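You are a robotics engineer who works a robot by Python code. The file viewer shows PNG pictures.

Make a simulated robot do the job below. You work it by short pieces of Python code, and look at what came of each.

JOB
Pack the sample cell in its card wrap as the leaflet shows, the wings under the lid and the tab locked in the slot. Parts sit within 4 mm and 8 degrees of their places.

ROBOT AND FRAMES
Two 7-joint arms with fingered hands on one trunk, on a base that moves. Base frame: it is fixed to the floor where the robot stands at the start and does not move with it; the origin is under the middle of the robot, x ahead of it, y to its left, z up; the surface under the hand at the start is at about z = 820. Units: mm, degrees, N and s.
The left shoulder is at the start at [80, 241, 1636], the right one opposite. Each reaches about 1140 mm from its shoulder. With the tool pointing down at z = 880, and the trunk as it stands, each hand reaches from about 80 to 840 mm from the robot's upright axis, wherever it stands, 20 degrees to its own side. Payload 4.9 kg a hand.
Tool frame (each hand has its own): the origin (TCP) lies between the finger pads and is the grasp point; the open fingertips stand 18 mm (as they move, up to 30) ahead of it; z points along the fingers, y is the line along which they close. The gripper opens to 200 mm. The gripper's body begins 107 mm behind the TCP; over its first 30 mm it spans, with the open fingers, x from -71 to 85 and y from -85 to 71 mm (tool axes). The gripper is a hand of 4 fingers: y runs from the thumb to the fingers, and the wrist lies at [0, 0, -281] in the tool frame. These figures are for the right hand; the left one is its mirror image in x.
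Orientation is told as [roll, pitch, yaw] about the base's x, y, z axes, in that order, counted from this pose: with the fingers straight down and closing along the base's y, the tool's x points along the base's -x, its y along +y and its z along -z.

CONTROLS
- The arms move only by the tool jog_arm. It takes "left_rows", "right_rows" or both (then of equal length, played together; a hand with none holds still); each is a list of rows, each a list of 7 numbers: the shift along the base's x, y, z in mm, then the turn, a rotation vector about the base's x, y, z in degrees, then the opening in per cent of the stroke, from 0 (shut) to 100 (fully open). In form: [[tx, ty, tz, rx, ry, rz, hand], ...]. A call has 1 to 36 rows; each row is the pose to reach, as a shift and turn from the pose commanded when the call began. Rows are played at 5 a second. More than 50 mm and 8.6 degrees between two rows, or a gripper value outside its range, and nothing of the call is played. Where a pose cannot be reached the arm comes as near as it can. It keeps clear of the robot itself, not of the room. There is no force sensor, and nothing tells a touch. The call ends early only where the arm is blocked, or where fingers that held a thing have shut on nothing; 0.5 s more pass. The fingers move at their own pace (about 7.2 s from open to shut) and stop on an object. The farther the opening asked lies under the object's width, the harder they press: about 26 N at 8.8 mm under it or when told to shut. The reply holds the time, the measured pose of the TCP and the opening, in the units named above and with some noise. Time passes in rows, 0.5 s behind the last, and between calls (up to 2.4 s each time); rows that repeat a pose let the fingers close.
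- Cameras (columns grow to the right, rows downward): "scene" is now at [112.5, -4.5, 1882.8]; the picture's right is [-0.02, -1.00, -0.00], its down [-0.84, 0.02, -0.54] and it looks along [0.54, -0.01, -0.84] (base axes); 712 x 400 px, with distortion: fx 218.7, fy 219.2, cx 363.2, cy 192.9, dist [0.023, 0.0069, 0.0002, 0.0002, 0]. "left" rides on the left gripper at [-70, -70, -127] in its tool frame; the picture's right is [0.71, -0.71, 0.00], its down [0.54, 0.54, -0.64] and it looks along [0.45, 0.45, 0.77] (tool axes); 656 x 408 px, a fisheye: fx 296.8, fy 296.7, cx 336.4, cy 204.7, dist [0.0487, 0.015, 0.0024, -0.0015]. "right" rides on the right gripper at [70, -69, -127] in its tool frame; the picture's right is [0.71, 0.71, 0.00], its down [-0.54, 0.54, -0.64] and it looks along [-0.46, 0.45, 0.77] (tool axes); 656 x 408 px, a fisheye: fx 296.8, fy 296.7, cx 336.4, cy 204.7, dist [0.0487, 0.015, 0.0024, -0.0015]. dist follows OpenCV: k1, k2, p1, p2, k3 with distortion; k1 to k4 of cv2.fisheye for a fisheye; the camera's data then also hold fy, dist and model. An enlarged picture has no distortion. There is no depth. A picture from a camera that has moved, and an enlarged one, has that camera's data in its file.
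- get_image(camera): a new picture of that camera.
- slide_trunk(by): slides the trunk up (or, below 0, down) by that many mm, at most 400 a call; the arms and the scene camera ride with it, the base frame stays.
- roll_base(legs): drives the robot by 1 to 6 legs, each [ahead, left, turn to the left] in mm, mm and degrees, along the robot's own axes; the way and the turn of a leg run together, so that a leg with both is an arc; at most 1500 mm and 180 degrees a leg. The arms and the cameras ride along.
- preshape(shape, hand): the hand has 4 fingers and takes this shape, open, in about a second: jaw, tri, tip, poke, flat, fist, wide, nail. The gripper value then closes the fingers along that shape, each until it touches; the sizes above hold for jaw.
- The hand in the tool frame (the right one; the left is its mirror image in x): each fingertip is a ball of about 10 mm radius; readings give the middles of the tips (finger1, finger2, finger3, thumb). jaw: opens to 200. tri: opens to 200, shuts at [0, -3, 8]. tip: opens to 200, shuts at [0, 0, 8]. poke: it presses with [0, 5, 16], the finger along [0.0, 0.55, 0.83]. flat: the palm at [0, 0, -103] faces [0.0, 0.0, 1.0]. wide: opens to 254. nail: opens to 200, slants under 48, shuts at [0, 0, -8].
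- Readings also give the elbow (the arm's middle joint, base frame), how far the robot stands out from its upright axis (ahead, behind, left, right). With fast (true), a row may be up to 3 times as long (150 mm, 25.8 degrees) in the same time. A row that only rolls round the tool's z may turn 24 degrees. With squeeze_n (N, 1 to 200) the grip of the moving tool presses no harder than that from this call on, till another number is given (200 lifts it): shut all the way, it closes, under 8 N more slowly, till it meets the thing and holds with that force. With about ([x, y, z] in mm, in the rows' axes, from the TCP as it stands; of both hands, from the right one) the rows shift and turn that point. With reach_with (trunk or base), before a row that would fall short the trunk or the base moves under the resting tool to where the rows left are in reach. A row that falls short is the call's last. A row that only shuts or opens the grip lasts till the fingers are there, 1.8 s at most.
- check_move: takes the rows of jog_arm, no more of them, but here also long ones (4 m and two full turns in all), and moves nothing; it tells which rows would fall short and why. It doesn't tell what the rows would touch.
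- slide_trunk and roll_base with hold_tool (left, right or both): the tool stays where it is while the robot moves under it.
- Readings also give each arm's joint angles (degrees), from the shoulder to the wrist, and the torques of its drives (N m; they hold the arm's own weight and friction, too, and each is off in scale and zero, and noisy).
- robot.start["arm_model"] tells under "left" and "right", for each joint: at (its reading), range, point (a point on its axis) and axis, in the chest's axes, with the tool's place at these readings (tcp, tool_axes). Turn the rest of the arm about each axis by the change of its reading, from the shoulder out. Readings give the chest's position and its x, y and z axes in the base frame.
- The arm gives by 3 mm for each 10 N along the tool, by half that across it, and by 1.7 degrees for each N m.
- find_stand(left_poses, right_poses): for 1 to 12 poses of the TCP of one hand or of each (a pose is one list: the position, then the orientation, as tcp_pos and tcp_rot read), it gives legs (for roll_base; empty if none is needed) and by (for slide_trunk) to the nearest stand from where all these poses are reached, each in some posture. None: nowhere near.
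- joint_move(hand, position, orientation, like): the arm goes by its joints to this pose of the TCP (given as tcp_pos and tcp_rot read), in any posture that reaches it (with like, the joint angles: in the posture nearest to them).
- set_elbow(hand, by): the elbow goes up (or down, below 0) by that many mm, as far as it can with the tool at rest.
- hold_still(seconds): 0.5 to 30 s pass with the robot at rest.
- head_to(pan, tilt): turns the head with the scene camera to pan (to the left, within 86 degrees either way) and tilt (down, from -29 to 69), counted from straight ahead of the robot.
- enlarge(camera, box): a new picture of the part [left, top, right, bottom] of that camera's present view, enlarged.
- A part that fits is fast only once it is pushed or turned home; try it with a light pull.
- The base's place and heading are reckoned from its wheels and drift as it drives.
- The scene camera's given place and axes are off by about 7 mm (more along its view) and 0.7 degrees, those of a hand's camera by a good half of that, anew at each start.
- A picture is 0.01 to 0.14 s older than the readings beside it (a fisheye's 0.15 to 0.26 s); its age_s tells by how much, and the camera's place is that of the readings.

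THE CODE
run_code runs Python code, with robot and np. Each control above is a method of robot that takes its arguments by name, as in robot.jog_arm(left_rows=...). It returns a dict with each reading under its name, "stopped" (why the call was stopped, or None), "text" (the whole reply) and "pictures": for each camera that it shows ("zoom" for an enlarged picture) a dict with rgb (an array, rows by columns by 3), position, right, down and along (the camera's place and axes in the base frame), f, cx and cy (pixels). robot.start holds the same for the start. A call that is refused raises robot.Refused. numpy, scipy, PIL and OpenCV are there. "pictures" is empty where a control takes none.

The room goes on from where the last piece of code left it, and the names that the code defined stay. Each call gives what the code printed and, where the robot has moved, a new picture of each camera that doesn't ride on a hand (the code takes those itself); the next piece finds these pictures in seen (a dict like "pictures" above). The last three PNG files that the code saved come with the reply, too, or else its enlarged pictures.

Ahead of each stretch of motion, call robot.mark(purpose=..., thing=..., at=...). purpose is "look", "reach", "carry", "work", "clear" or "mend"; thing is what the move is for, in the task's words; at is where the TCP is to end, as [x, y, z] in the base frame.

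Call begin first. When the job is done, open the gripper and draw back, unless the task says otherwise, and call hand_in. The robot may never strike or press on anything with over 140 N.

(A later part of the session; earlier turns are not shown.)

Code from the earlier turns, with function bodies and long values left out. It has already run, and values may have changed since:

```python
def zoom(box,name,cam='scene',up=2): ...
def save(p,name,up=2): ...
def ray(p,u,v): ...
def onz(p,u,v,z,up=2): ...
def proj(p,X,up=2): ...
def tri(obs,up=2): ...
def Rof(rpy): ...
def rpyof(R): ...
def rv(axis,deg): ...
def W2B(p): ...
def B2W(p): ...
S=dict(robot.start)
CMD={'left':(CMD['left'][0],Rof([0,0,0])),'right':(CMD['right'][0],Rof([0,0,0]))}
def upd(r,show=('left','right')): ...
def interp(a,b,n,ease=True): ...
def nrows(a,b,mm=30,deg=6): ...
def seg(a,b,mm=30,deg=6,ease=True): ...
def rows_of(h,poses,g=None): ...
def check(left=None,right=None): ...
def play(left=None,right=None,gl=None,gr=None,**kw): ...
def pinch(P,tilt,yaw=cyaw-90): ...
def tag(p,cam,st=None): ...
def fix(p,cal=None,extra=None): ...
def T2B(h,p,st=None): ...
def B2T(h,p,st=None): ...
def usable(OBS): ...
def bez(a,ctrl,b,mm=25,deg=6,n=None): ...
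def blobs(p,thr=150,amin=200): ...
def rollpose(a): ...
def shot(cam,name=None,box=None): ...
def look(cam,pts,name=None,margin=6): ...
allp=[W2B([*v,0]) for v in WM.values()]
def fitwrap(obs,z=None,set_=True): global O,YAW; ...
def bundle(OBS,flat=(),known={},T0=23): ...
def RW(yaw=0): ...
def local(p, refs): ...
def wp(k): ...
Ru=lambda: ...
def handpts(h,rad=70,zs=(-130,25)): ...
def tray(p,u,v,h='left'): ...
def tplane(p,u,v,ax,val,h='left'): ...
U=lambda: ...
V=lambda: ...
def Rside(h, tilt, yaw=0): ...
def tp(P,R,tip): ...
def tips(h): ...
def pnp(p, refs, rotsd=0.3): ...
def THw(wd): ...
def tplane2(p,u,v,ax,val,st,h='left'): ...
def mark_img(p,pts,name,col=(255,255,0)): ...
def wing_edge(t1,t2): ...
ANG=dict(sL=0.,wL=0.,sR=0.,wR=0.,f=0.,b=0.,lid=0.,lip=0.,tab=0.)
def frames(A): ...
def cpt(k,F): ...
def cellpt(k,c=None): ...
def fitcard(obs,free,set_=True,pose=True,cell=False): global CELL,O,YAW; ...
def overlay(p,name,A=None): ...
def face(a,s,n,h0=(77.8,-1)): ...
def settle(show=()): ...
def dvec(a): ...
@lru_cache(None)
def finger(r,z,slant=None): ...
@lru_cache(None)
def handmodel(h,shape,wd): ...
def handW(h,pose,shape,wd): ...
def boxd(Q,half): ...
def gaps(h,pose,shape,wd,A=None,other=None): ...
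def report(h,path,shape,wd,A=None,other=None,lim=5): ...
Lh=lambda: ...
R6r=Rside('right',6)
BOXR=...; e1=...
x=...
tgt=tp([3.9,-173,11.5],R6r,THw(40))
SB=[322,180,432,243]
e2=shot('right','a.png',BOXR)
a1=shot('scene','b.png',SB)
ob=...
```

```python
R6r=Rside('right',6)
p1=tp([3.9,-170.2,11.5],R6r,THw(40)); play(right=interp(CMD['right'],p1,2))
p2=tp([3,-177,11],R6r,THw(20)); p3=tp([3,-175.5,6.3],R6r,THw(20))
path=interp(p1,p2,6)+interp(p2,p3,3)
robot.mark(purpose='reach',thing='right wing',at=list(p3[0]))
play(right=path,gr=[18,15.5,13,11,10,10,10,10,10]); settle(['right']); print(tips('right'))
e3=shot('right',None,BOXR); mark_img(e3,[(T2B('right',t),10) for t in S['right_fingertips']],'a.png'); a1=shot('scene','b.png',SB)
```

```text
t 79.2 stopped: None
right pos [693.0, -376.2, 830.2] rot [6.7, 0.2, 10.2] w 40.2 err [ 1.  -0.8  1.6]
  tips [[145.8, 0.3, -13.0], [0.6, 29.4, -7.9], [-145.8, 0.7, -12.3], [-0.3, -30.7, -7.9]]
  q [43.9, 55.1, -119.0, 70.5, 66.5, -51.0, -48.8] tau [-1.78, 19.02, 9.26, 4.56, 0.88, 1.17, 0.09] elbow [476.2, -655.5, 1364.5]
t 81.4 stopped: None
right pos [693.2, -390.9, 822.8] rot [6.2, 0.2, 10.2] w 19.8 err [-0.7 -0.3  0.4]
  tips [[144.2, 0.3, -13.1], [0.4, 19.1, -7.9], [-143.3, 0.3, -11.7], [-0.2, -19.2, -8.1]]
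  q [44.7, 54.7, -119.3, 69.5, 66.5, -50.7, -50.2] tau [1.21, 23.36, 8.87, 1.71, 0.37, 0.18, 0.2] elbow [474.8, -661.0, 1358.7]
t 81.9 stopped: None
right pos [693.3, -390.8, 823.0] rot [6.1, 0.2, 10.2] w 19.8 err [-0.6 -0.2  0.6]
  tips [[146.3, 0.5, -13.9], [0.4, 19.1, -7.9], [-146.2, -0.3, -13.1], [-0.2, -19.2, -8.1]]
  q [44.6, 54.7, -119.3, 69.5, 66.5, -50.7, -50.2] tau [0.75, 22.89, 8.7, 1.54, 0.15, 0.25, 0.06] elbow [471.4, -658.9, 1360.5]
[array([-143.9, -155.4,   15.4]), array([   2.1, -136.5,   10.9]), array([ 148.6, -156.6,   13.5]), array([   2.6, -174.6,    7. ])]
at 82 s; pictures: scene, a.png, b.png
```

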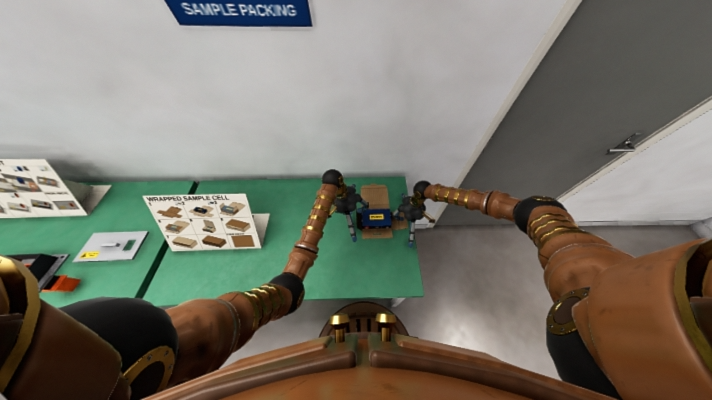

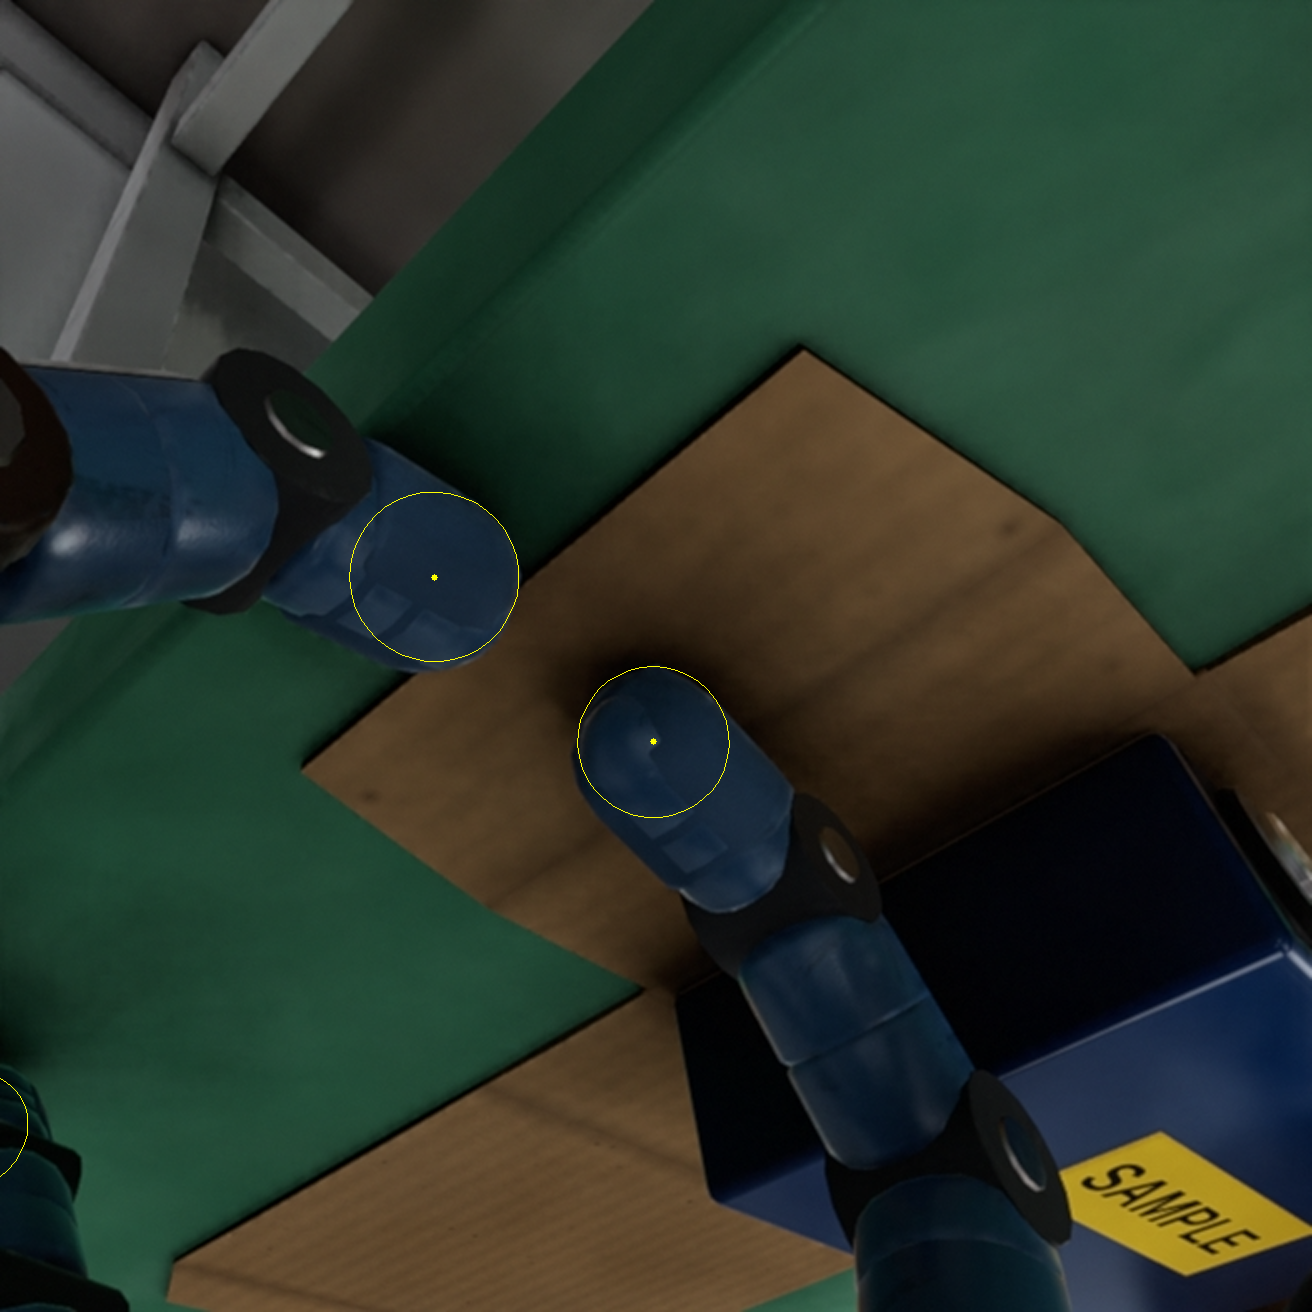

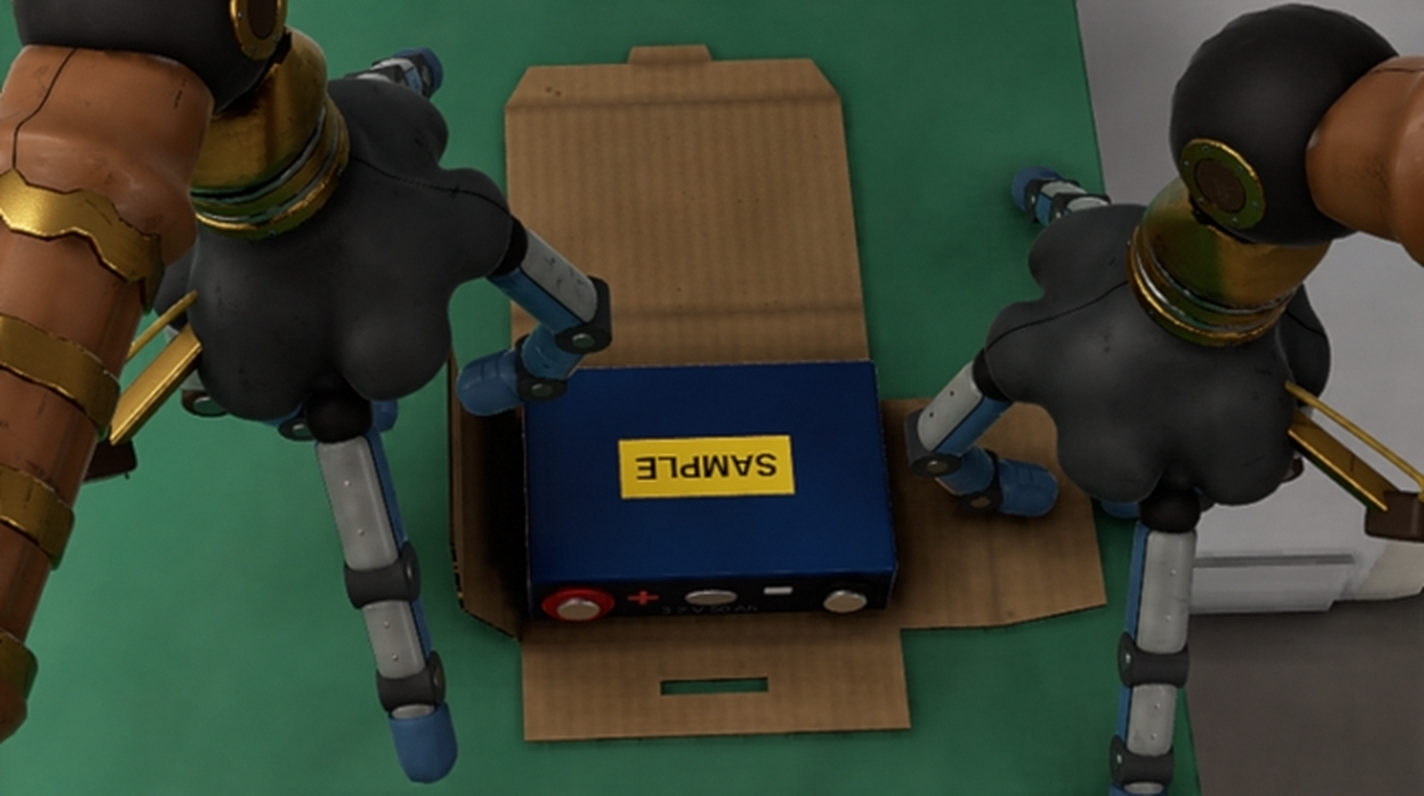

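```python
ob=[('fL',a1,(525,741)),('fR',a1,(911,728)),('bFR',a1,(901,629)),('lipL',a1,(528,66)),('lipR',a1,(811,58)),('lBL',a1,(618,440)),('lBR',a1,(790,435)),('lFR',a1,(795,492)),('lFL',a1,(621,499)),
('wRf',e3,(804,350)),('wRb',e3,(301,770)),('bFR',e3,(1196,674)),('bBR',e3,(645,989)),('lFR',e3,(1161,1132)),('lBL',e3,(1186,1276))]
fitcard(ob,[],cell=True)
R6r=Rside('right',6)
robot.mark(purpose='work',thing='right wing',at=list(tp([3,-168,5],R6r,THw(20))[0]))
play(right=[tp([3,v,w],R6r,THw(20)) for v,w in((-175,4.8),(-173,4.8),(-171,4.8),(-169,4.8),(-168,4.8))]); print(tips('right'))
e4=shot('right','a.png',BOXR); a2=shot('scene','b.png',SB)
```

```text
pose d [0.  0.2 0.1] cell [ 3.7 -0.2 -0.1] {} cam shifts {('scene', 81.9): array([-0.1, -0.2,  0. ]), ('right', 81.9): array([0.6, 1.3, 0. ])} worst wRf 1.2
t 83.3 stopped: None
right pos [693.7, -385.8, 823.5] rot [6.0, 0.2, 10.1] w 20.4 err [ 1.  -2.8  2.6]
  tips [[145.3, -0.6, -13.0], [0.4, 19.1, -7.9], [-146.2, -0.3, -13.1], [0.4, -20.6, -8.1]]
  q [43.5, 55.0, -119.7, 69.2, 66.7, -50.4, -49.2] tau [-0.35, 20.33, 8.15, 2.03, 0.43, 0.86, 0.04] elbow [479.0, -655.6, 1363.8]
[array([-141.8, -151.3,   14.9]), array([   3.2, -131.9,   11.4]), array([ 149.7, -152.4,   14. ]), array([   3. , -171.4,    7.4])]
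at 83 s; pictures: scene, a.png, b.png
```

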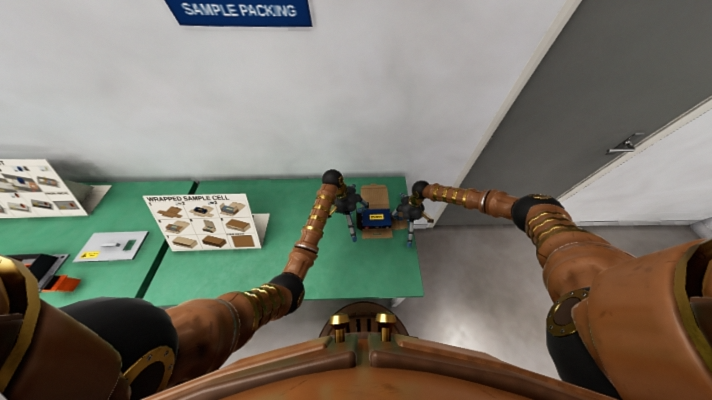

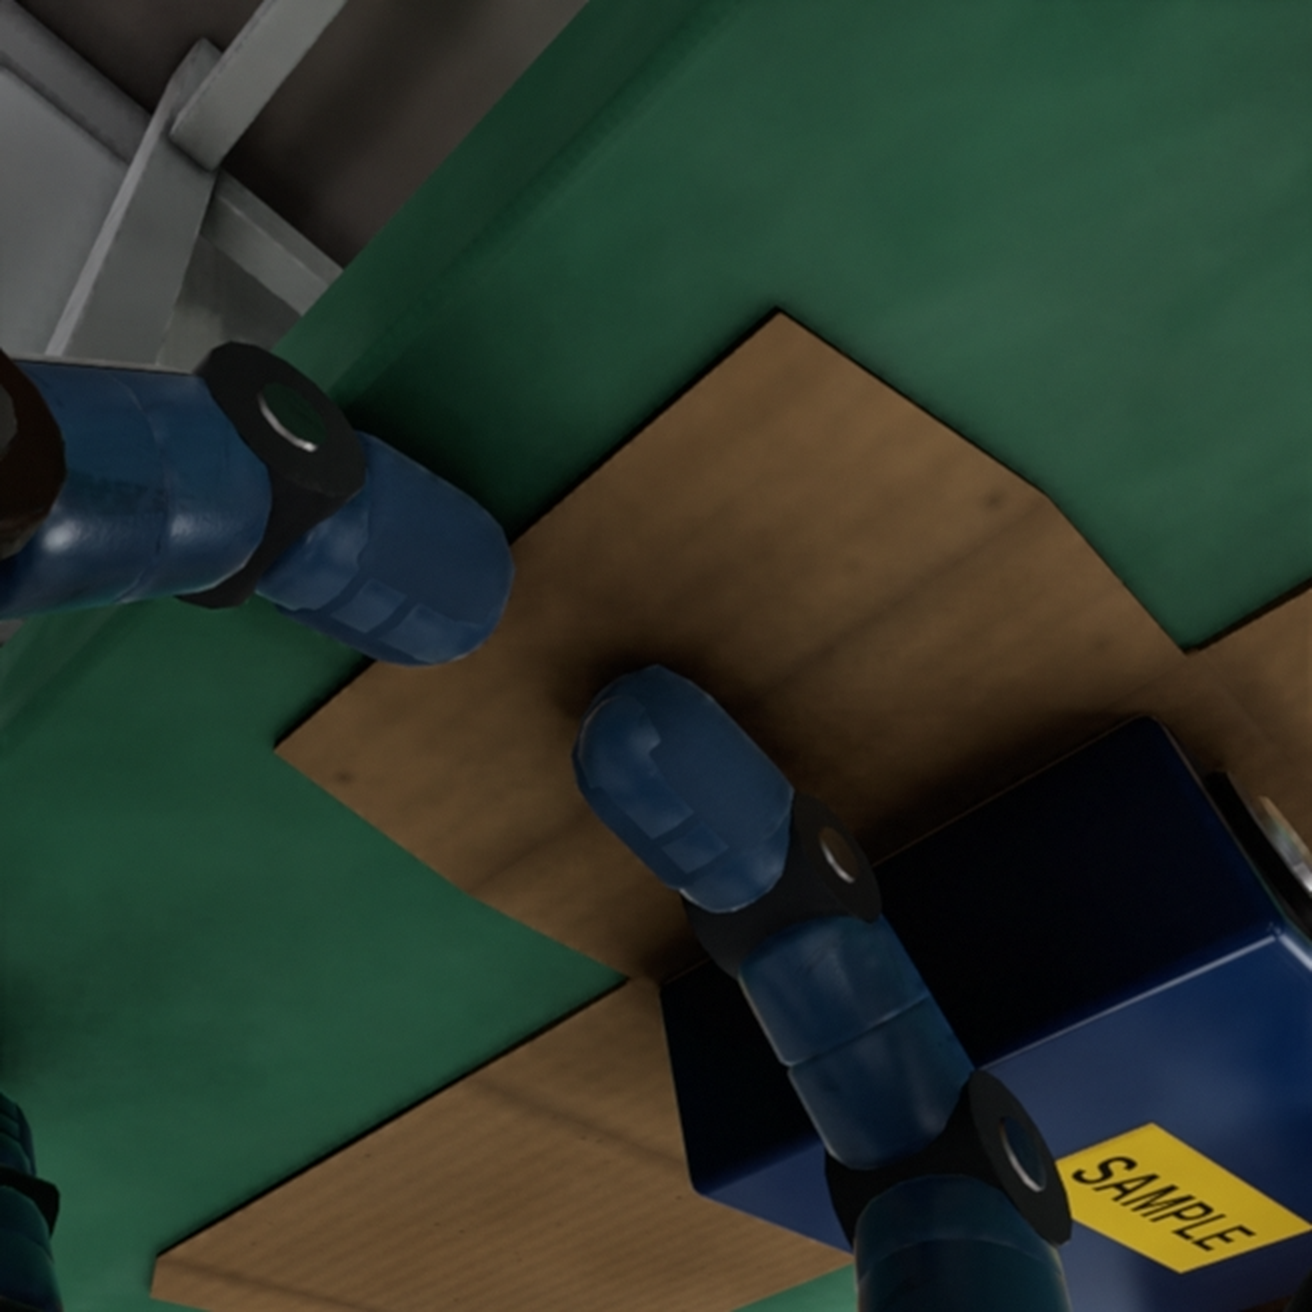

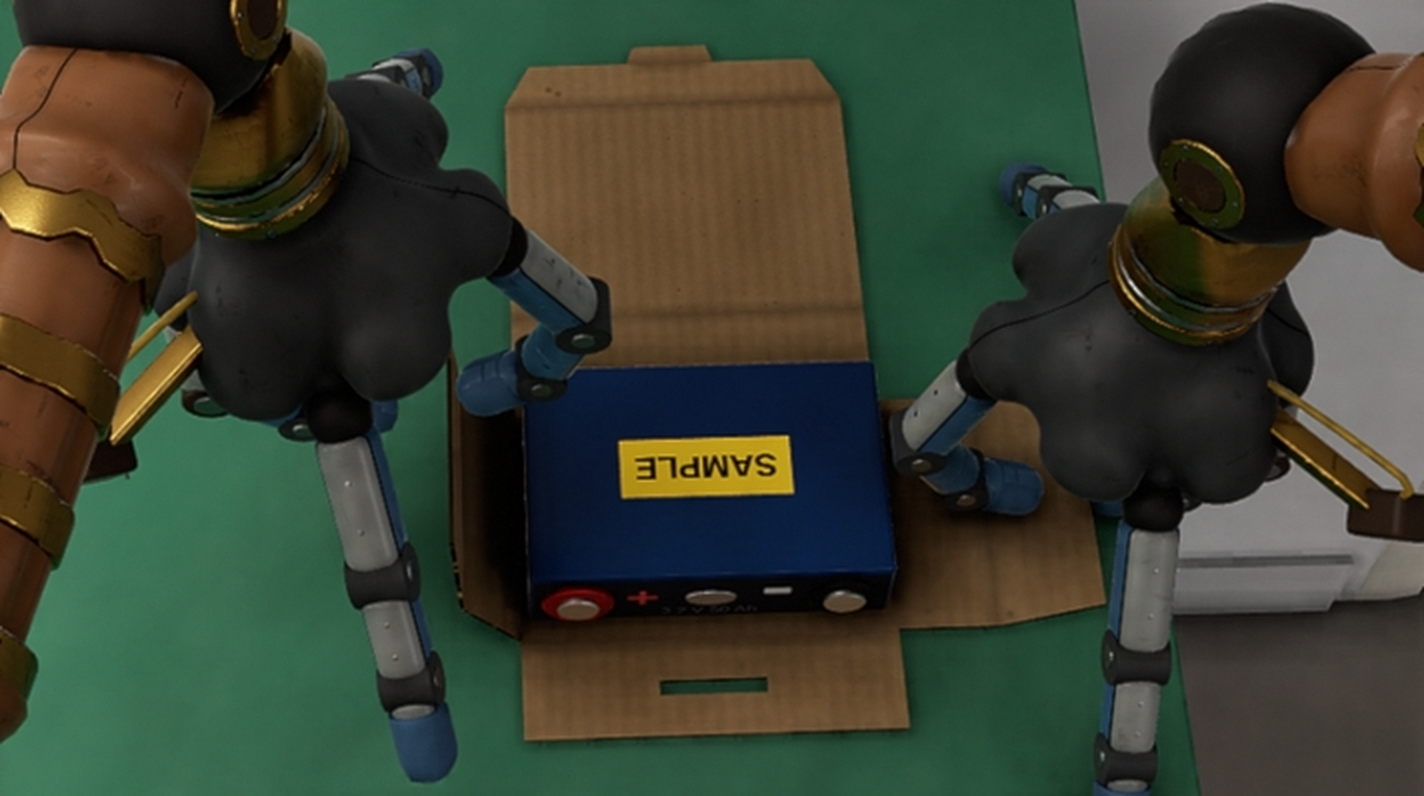

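```python
def rp(vw,tilt,wd=20,u=3): return tp([u,-vw[0],vw[1]],Rside('right',tilt),THw(wd))
def nailoff(tilt): 
    t=np.radians(6-tilt); return np.array([8.3*np.cos(t)-8.4*np.sin(t),8.3*np.sin(t)+8.4*np.cos(t)])
path=[rp((166.8,5.2),6),rp((167,7.5),6)]; As=[dict(ANG),dict(ANG)]
for a in (2.5,5.5,9,13,17,21,25,29):
    tilt=6-a*0.35; pre_=4.5+a*0.09
    path.append(rp(face(a,85.7-pre_,0)+nailoff(tilt),tilt)); As.append(dict(ANG,sR=a))
report('right',path,'nail',20,As,Lh())
robot.mark(purpose='work',thing='right wing',at=list(path[-1][0]))
play(right=path); print(tips('right'))
e5=shot('right','a.png'); a2=shot('scene','b.png',SB)
```

```text
right th.tip-wR -4.6@9; th.tip-table -2.9@0; th.dist-table -1.8@0; f2.tip-wR -0.7@0; th.dist-wR -0.1@9; f2.tip-table 1.3@0; f2.dist-wR 1.7@0; f2.dist-sR 1.8@0; f2.tip-sR 2.1@0; f1.tip-table 3.2@0; f3.tip-table 3.2@0; f2.dist-table 3.7@0; f2.mid-cell 4.1@0
t 85.8 stopped: None
right pos [689.3, -372.0, 860.0] rot [-4.3, 0.1, 10.1] w 20.3 err [-1.  -2.2  0.7]
  tips [[145.3, -0.6, -13.0], [0.4, 19.1, -7.9], [-146.2, -0.3, -13.1], [0.1, -19.1, -8.3]]
  q [38.8, 58.8, -120.7, 76.0, 58.6, -60.1, -34.1] tau [-2.75, 20.05, 9.87, 3.89, 0.93, 0.99, 0.06] elbow [502.6, -638.5, 1388.4]
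[array([-143.6, -134.6,   51.3]), array([   1.3, -116. ,   44.4]), array([ 147.9, -135.7,   50.8]), array([   1.5, -154.1,   47.7])]
at 86 s; pictures: scene, a.png, b.png
```

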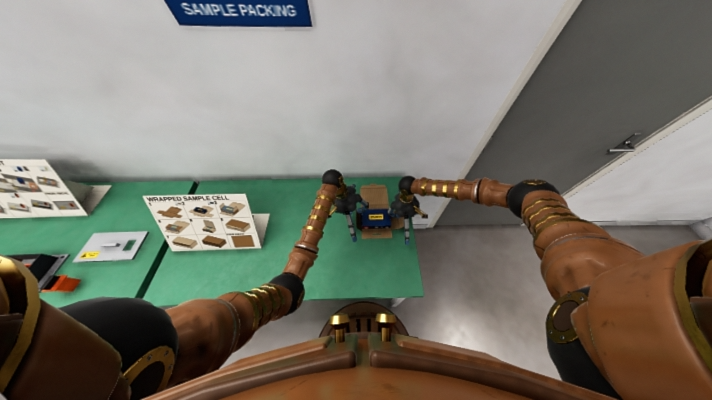

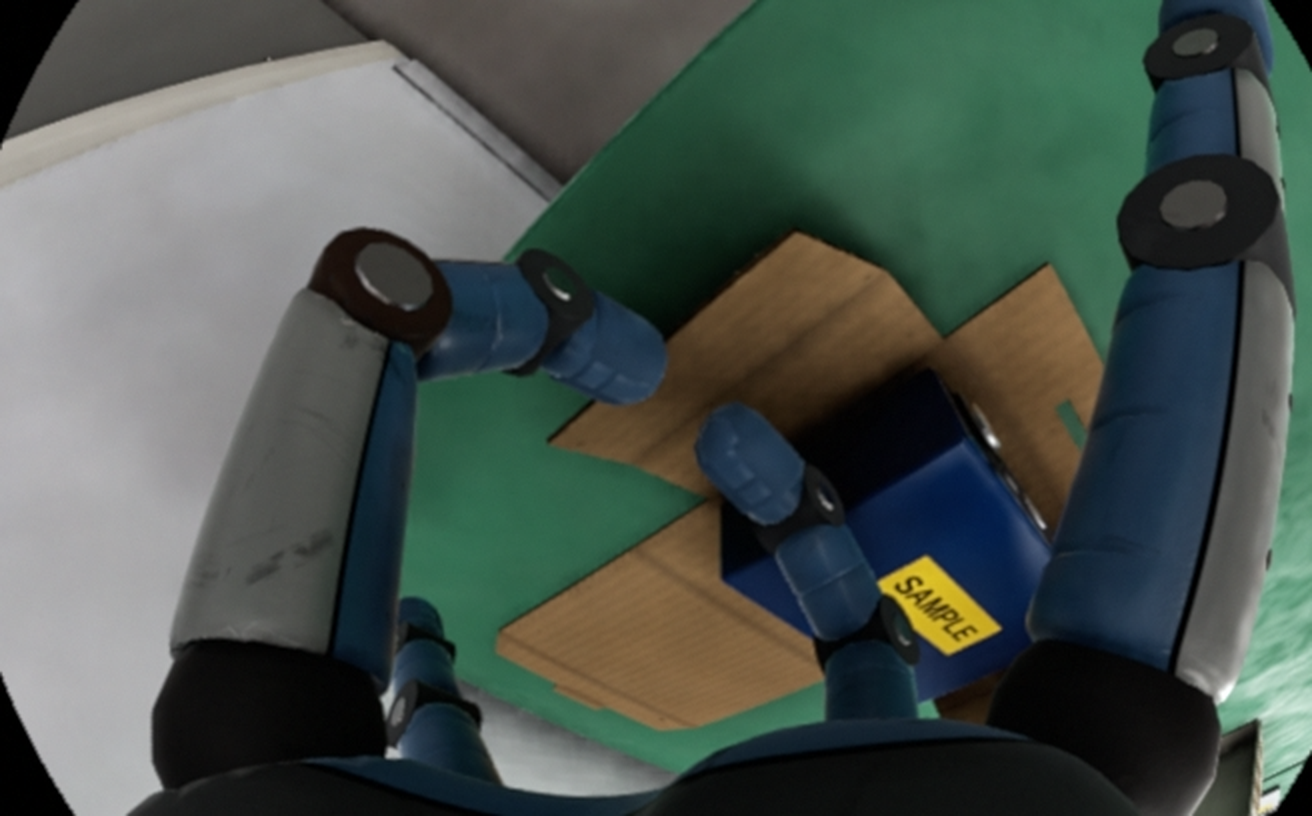

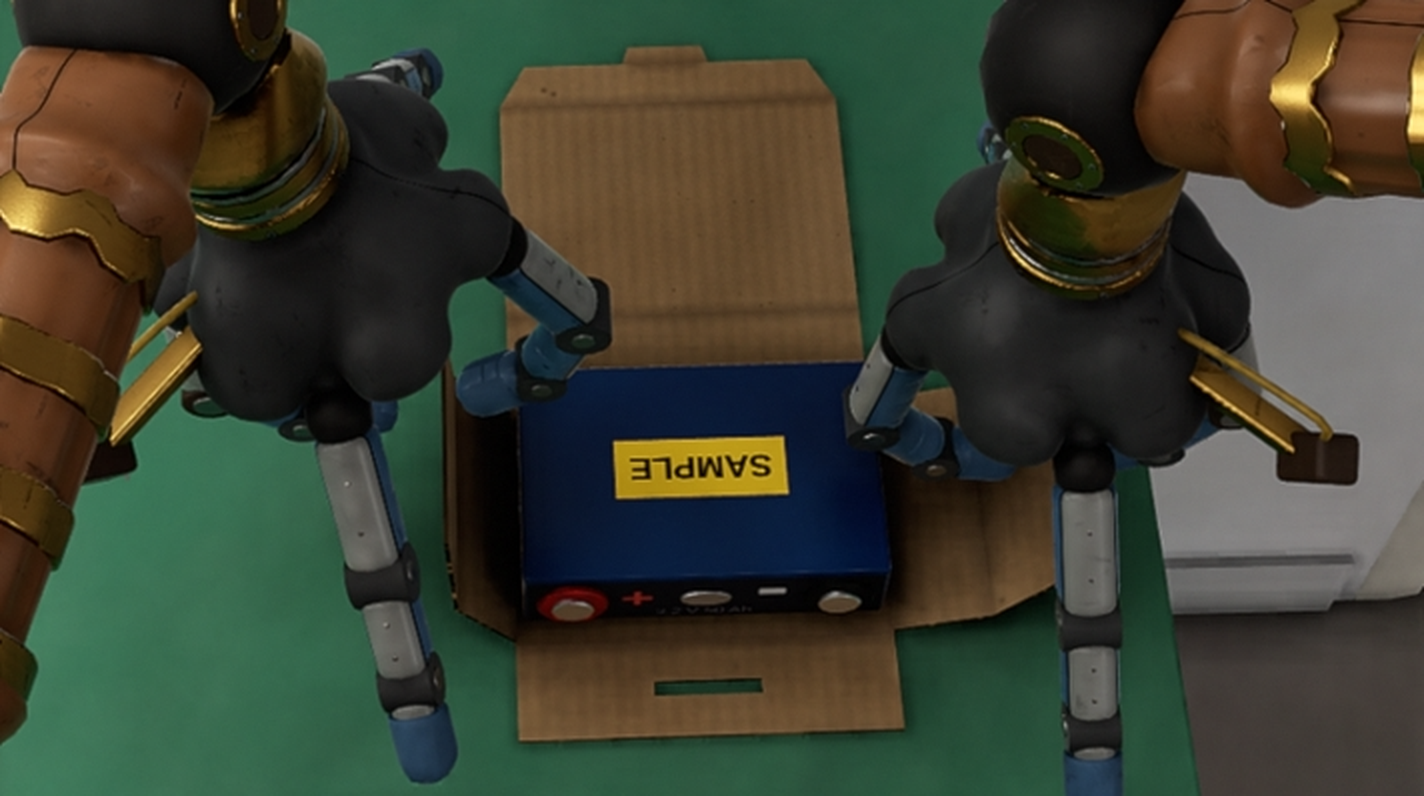

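```python
ob=[('fL',a2,(519,742)),('fR',a2,(904,729)),('bFR',a2,(895,630)),('lipL',a2,(524,67)),('lipR',a2,(806,58)),('lBL',a2,(613,440)),('lBR',a2,(784,435)),('lFR',a2,(789,493)),('lFL',a2,(616,499)),('sRf',a2,(995,612)),
('wRf',e5,(798,234)),('wRb',e5,(547,444)),('bFR',e5,(945,337)),('sRf',e5,(888,271)),('fR',e5,(1049,264)),('lFR',e5,(926,556)),('lFL',e5,(1002,629)),('lBL',e5,(949,656))]
ANG.update(sR=25,wR=8); fitcard(ob,['sR','wR'],cell=True)
path=[rp(vw,t) for vw,t in (((161,43),-1),((168,35),4),((173,26),9),((175,18),14),((173,13.5),17),((169.5,13.5),17))]
path+=[rp(wing_edge(a,4)+[7,-6.5],16) for a in (16,21,27,33)]
path+=[rp(face(a,s,n),16) for a,s,n in ((41,84,10.5),(48,76,11),(55,69,11),(63,64,11),(72,62,11),(82,62,11),(92,62,11))]
report('right',path[:6],'nail',20,dict(ANG,sR=12,wR=4),Lh()); report('right',path[-1:],'nail',20,dict(ANG,sR=90,wR=8),Lh())
robot.mark(purpose='work',thing='right wing',at=list(path[-1][0]))
play(right=path); settle(); print(tips('right'))
e5=shot('right','a.png'); a2=shot('scene','b.png',SB)
```

```text
pose d [-0.1  1.7 -0. ] cell [ 3.8 -0.   0.2] {'sR': (18.6, 1.0), 'wR': (18.0, 1.6)} cam shifts {('scene', 85.8): array([ 0.2, -0.1,  0.1]), ('right', 85.8): array([-1.1,  0.8,  0.1])} worst sRf 1.4
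right th.tip-wR -0.2@5; f2.tip-wR 1.4@4; th.dist-wR 5.0@5
right th.tip-wR 0.5@0
t 89.9 stopped: None
right pos [676.7, -300.6, 880.7] rot [16.2, 0.2, 10.4] w 19.8 err [-0.7 -0.  -0.4]
  tips [[145.3, -0.6, -13.0], [0.4, 19.1, -7.9], [-146.2, -0.3, -13.1], [-0.8, -19.4, -8.7]]
  q [44.8, 55.9, -116.5, 78.2, 71.1, -50.0, -48.4] tau [1.58, 21.08, 10.46, 4.32, 0.28, 0.54, 0.14] elbow [476.5, -662.7, 1370.6]
t 90.4 stopped: None
[array([-143.1,  -69.4,   71.7]), array([  1.7, -48.6,  71.8]), array([148.4, -68.2,  70.9]), array([  3. , -85.8,  61.8])]
at 90 s; pictures: scene, a.png, b.png
```

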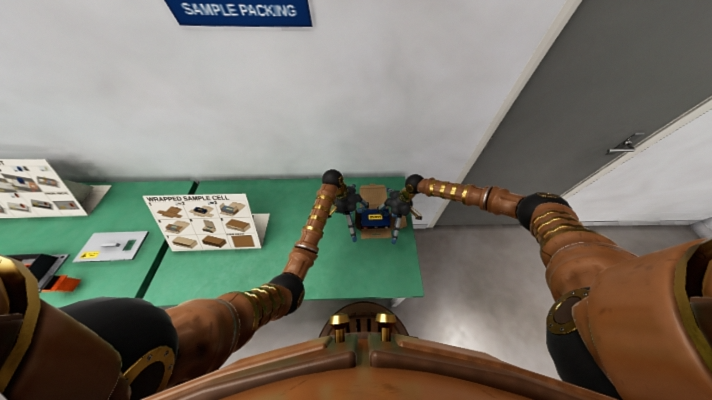

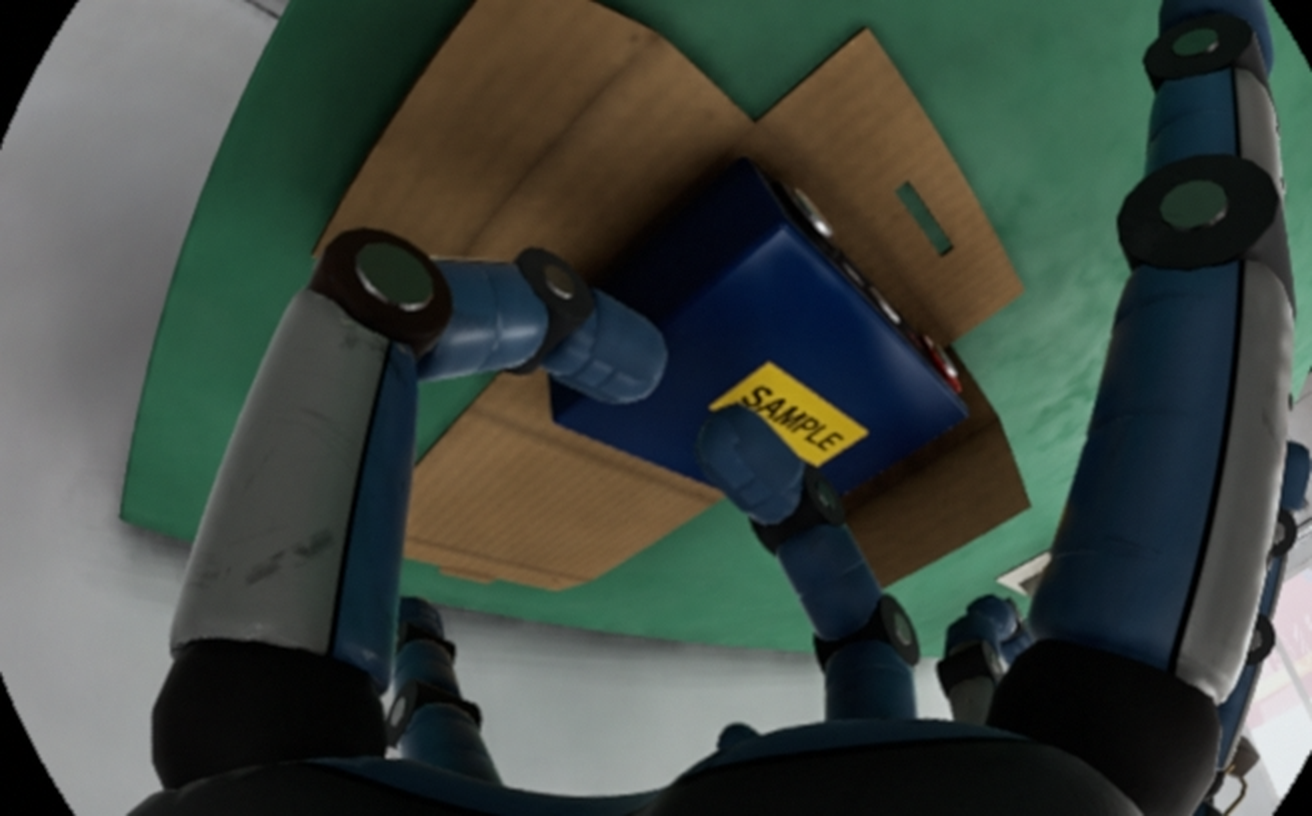

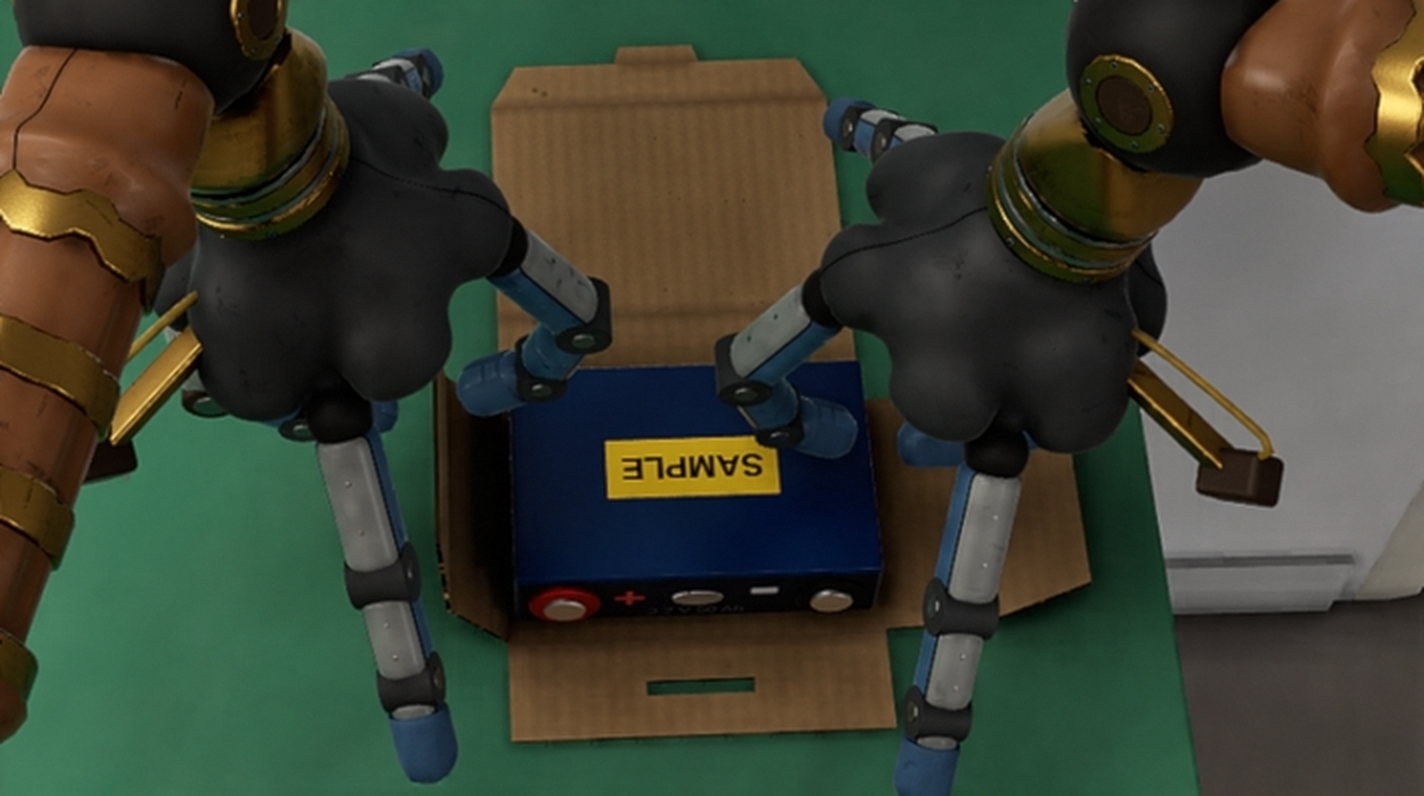

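```python
z=look('right',[W2B([u,v,w]) for u in(-55,55) for v in(-75,-165) for w in(0,25)],'a.png')
ob=[('fL',a2,(512,742)),('fR',a2,(897,727)),('bFR',a2,(887,628)),('lipL',a2,(515,67)),('lipR',a2,(797,58)),('lBL',a2,(605,440)),('lFR',a2,(781,492)),('lFL',a2,(608,499)),('wRf',a2,(1091,581)),
('bFR',e5,(756,122)),('sRf',e5,(661,34)),('fR',e5,(865,28)),('fL',e5,(1025,291)),('lFR',e5,(770,363)),('lFL',e5,(869,429)),('lBL',e5,(815,467)),('wLf',e5,(1030,506))]
ANG.update(sR=10,wR=8); fitcard(ob,['sR','wR'],cell=True); print(wing_edge(ANG['sR'],ANG['wR'])); overlay(e5,'b.png')
```

```text
pose d [0.6 3.8 0.2] cell [ 3.8 -0.4 -0.2] {'sR': (7.5, 1.7), 'wR': (15.2, 3.5)} cam shifts {('scene', 90.4): array([-0., -0., -0.]), ('right', 90.4): array([ 0.2,  0.2, -1.5])} worst lFL 2.3
[159.7  21.5]
at 90 s; pictures: a.png, b.png
```

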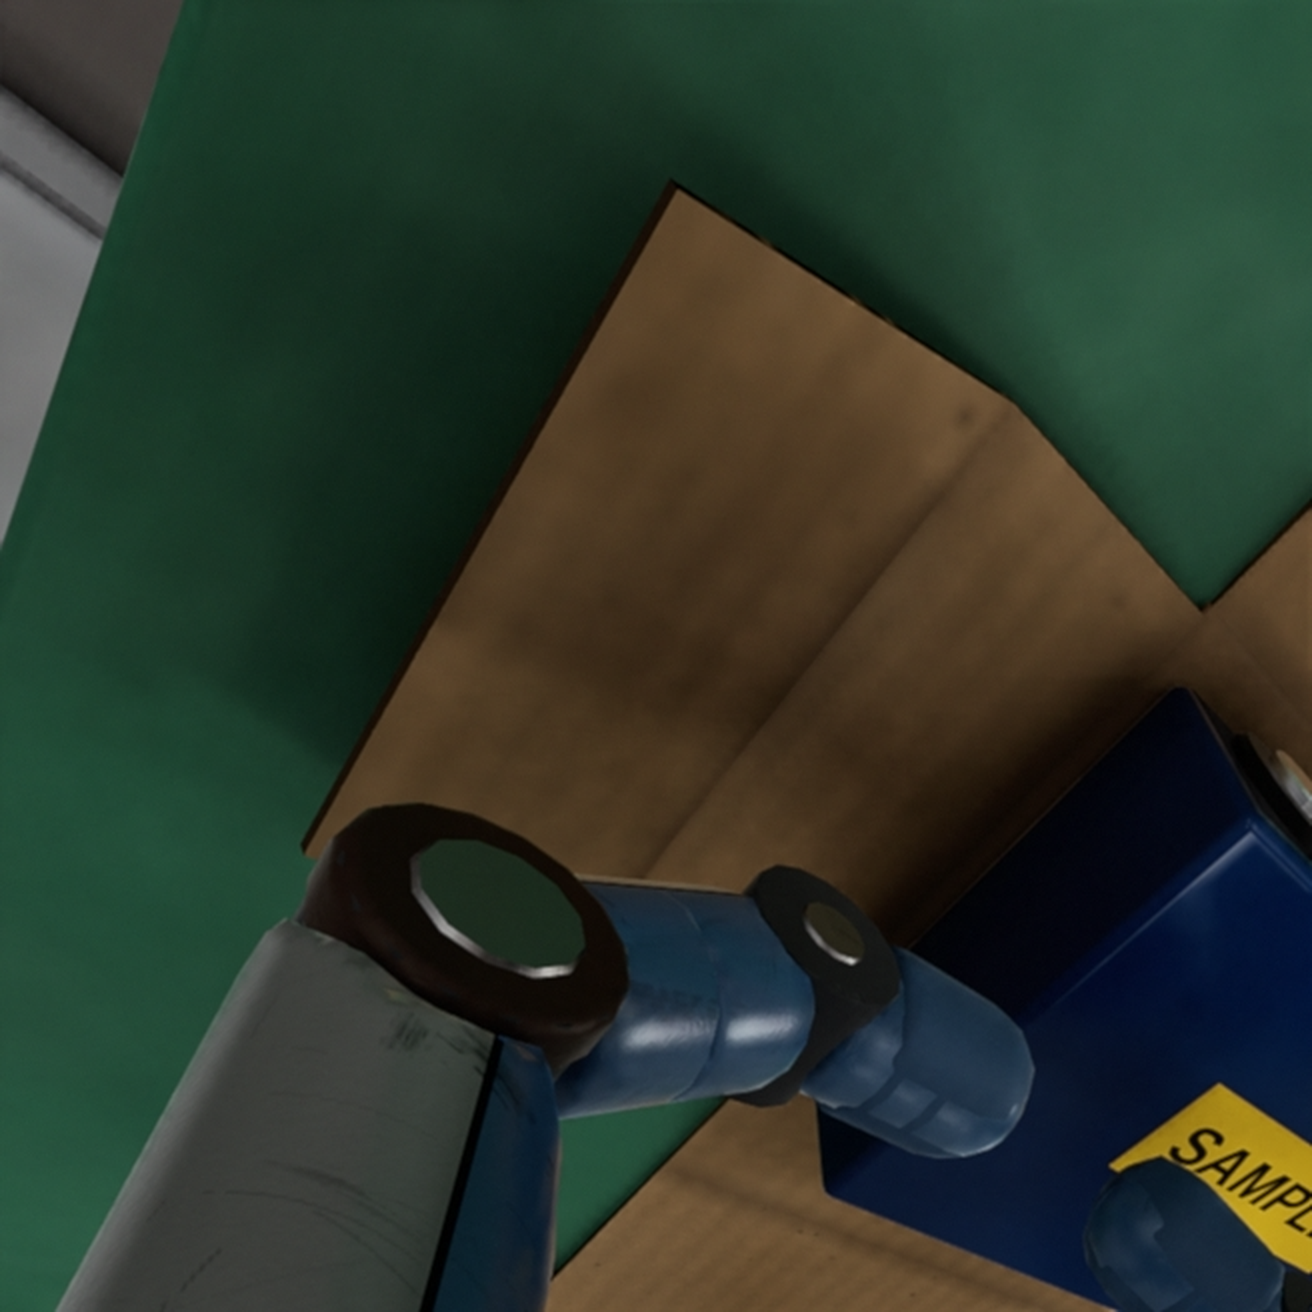

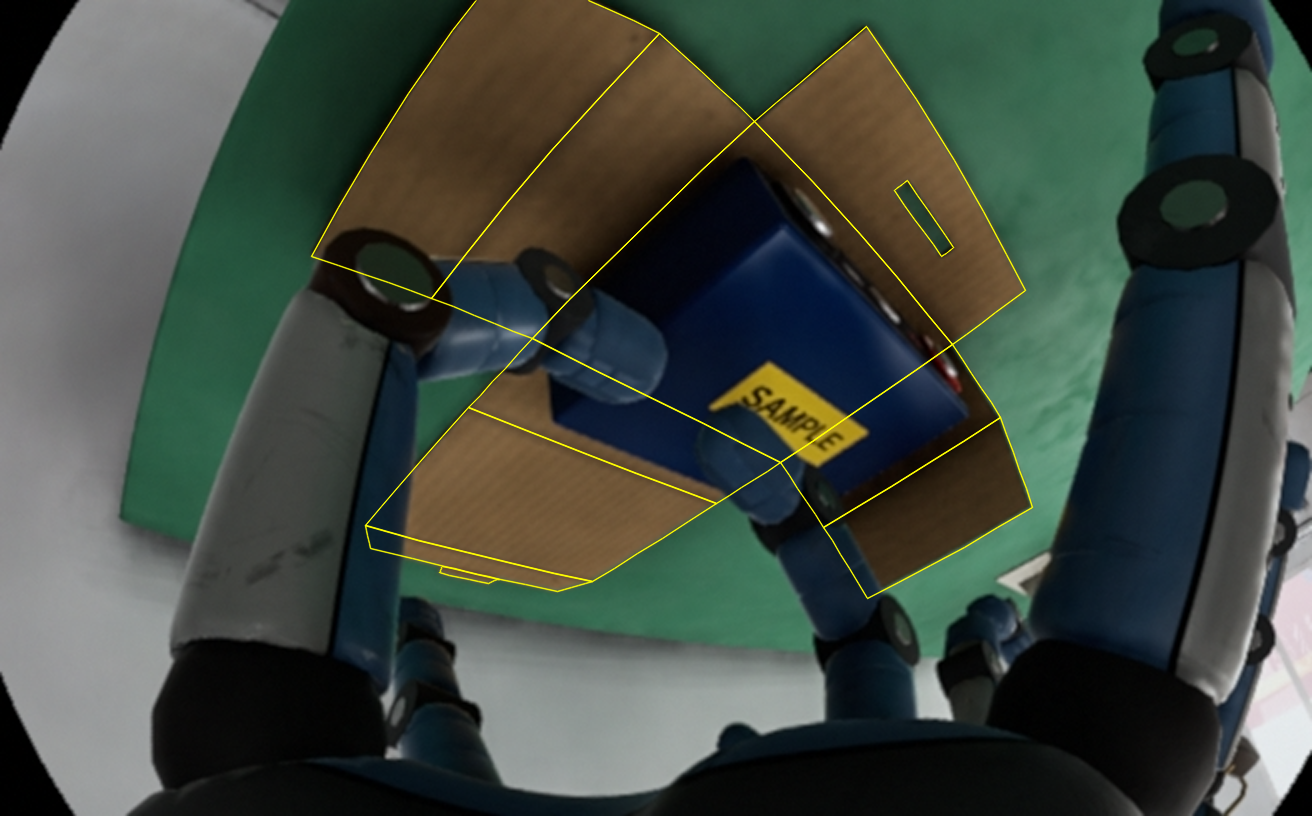

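```python
p1=rp((172,10.5),16)
path=bez(CMD['right'],[rp((175,70),16)[0],rp((192,12),16)[0]],p1,mm=15)
path+=[rp((165,10),16),rp((158,11),16)]
report('right',path,'nail',20,ANG,Lh())
n0=len(path)
path+=[rp(vw,16) for vw in ((153,15),(149,21),(144,29),(137,37),(128,45),(118,52))]
robot.mark(purpose='mend',thing='right wing',at=list(path[-1][0]))
play(right=path); settle(); print(tips('right'))
e5=shot('right','a.png'); a2=shot('scene','b.png',SB)
```

```text
right th.tip-wR -2.0@10; f2.tip-wR -0.8@8; th.dist-wR -0.4@10; th.dist-table 1.9@9; th.tip-table 2.0@9; f2.dist-wR 4.2@8
t 94.2 stopped: None
right pos [682.3, -327.7, 874.8] rot [16.4, 0.1, 10.4] w 20.3 err [-0.9 -0.2  3. ]
  tips [[145.3, -0.6, -13.0], [0.4, 19.1, -7.9], [-146.2, -0.3, -13.1], [-0.8, -19.4, -8.7]]
  q [46.8, 56.1, -117.3, 76.7, 72.9, -49.1, -52.1] tau [0.07, 20.43, 9.24, 3.04, 0.48, 0.71, -0.04] elbow [474.8, -674.2, 1371.2]
t 94.7 stopped: None
[array([-143.9, -100.6,   64.8]), array([  1.1, -80.6,  64.9]), array([ 147.6, -101. ,   64. ]), array([   0.9, -117.3,   53.6])]
at 95 s; pictures: scene, a.png, b.png
```

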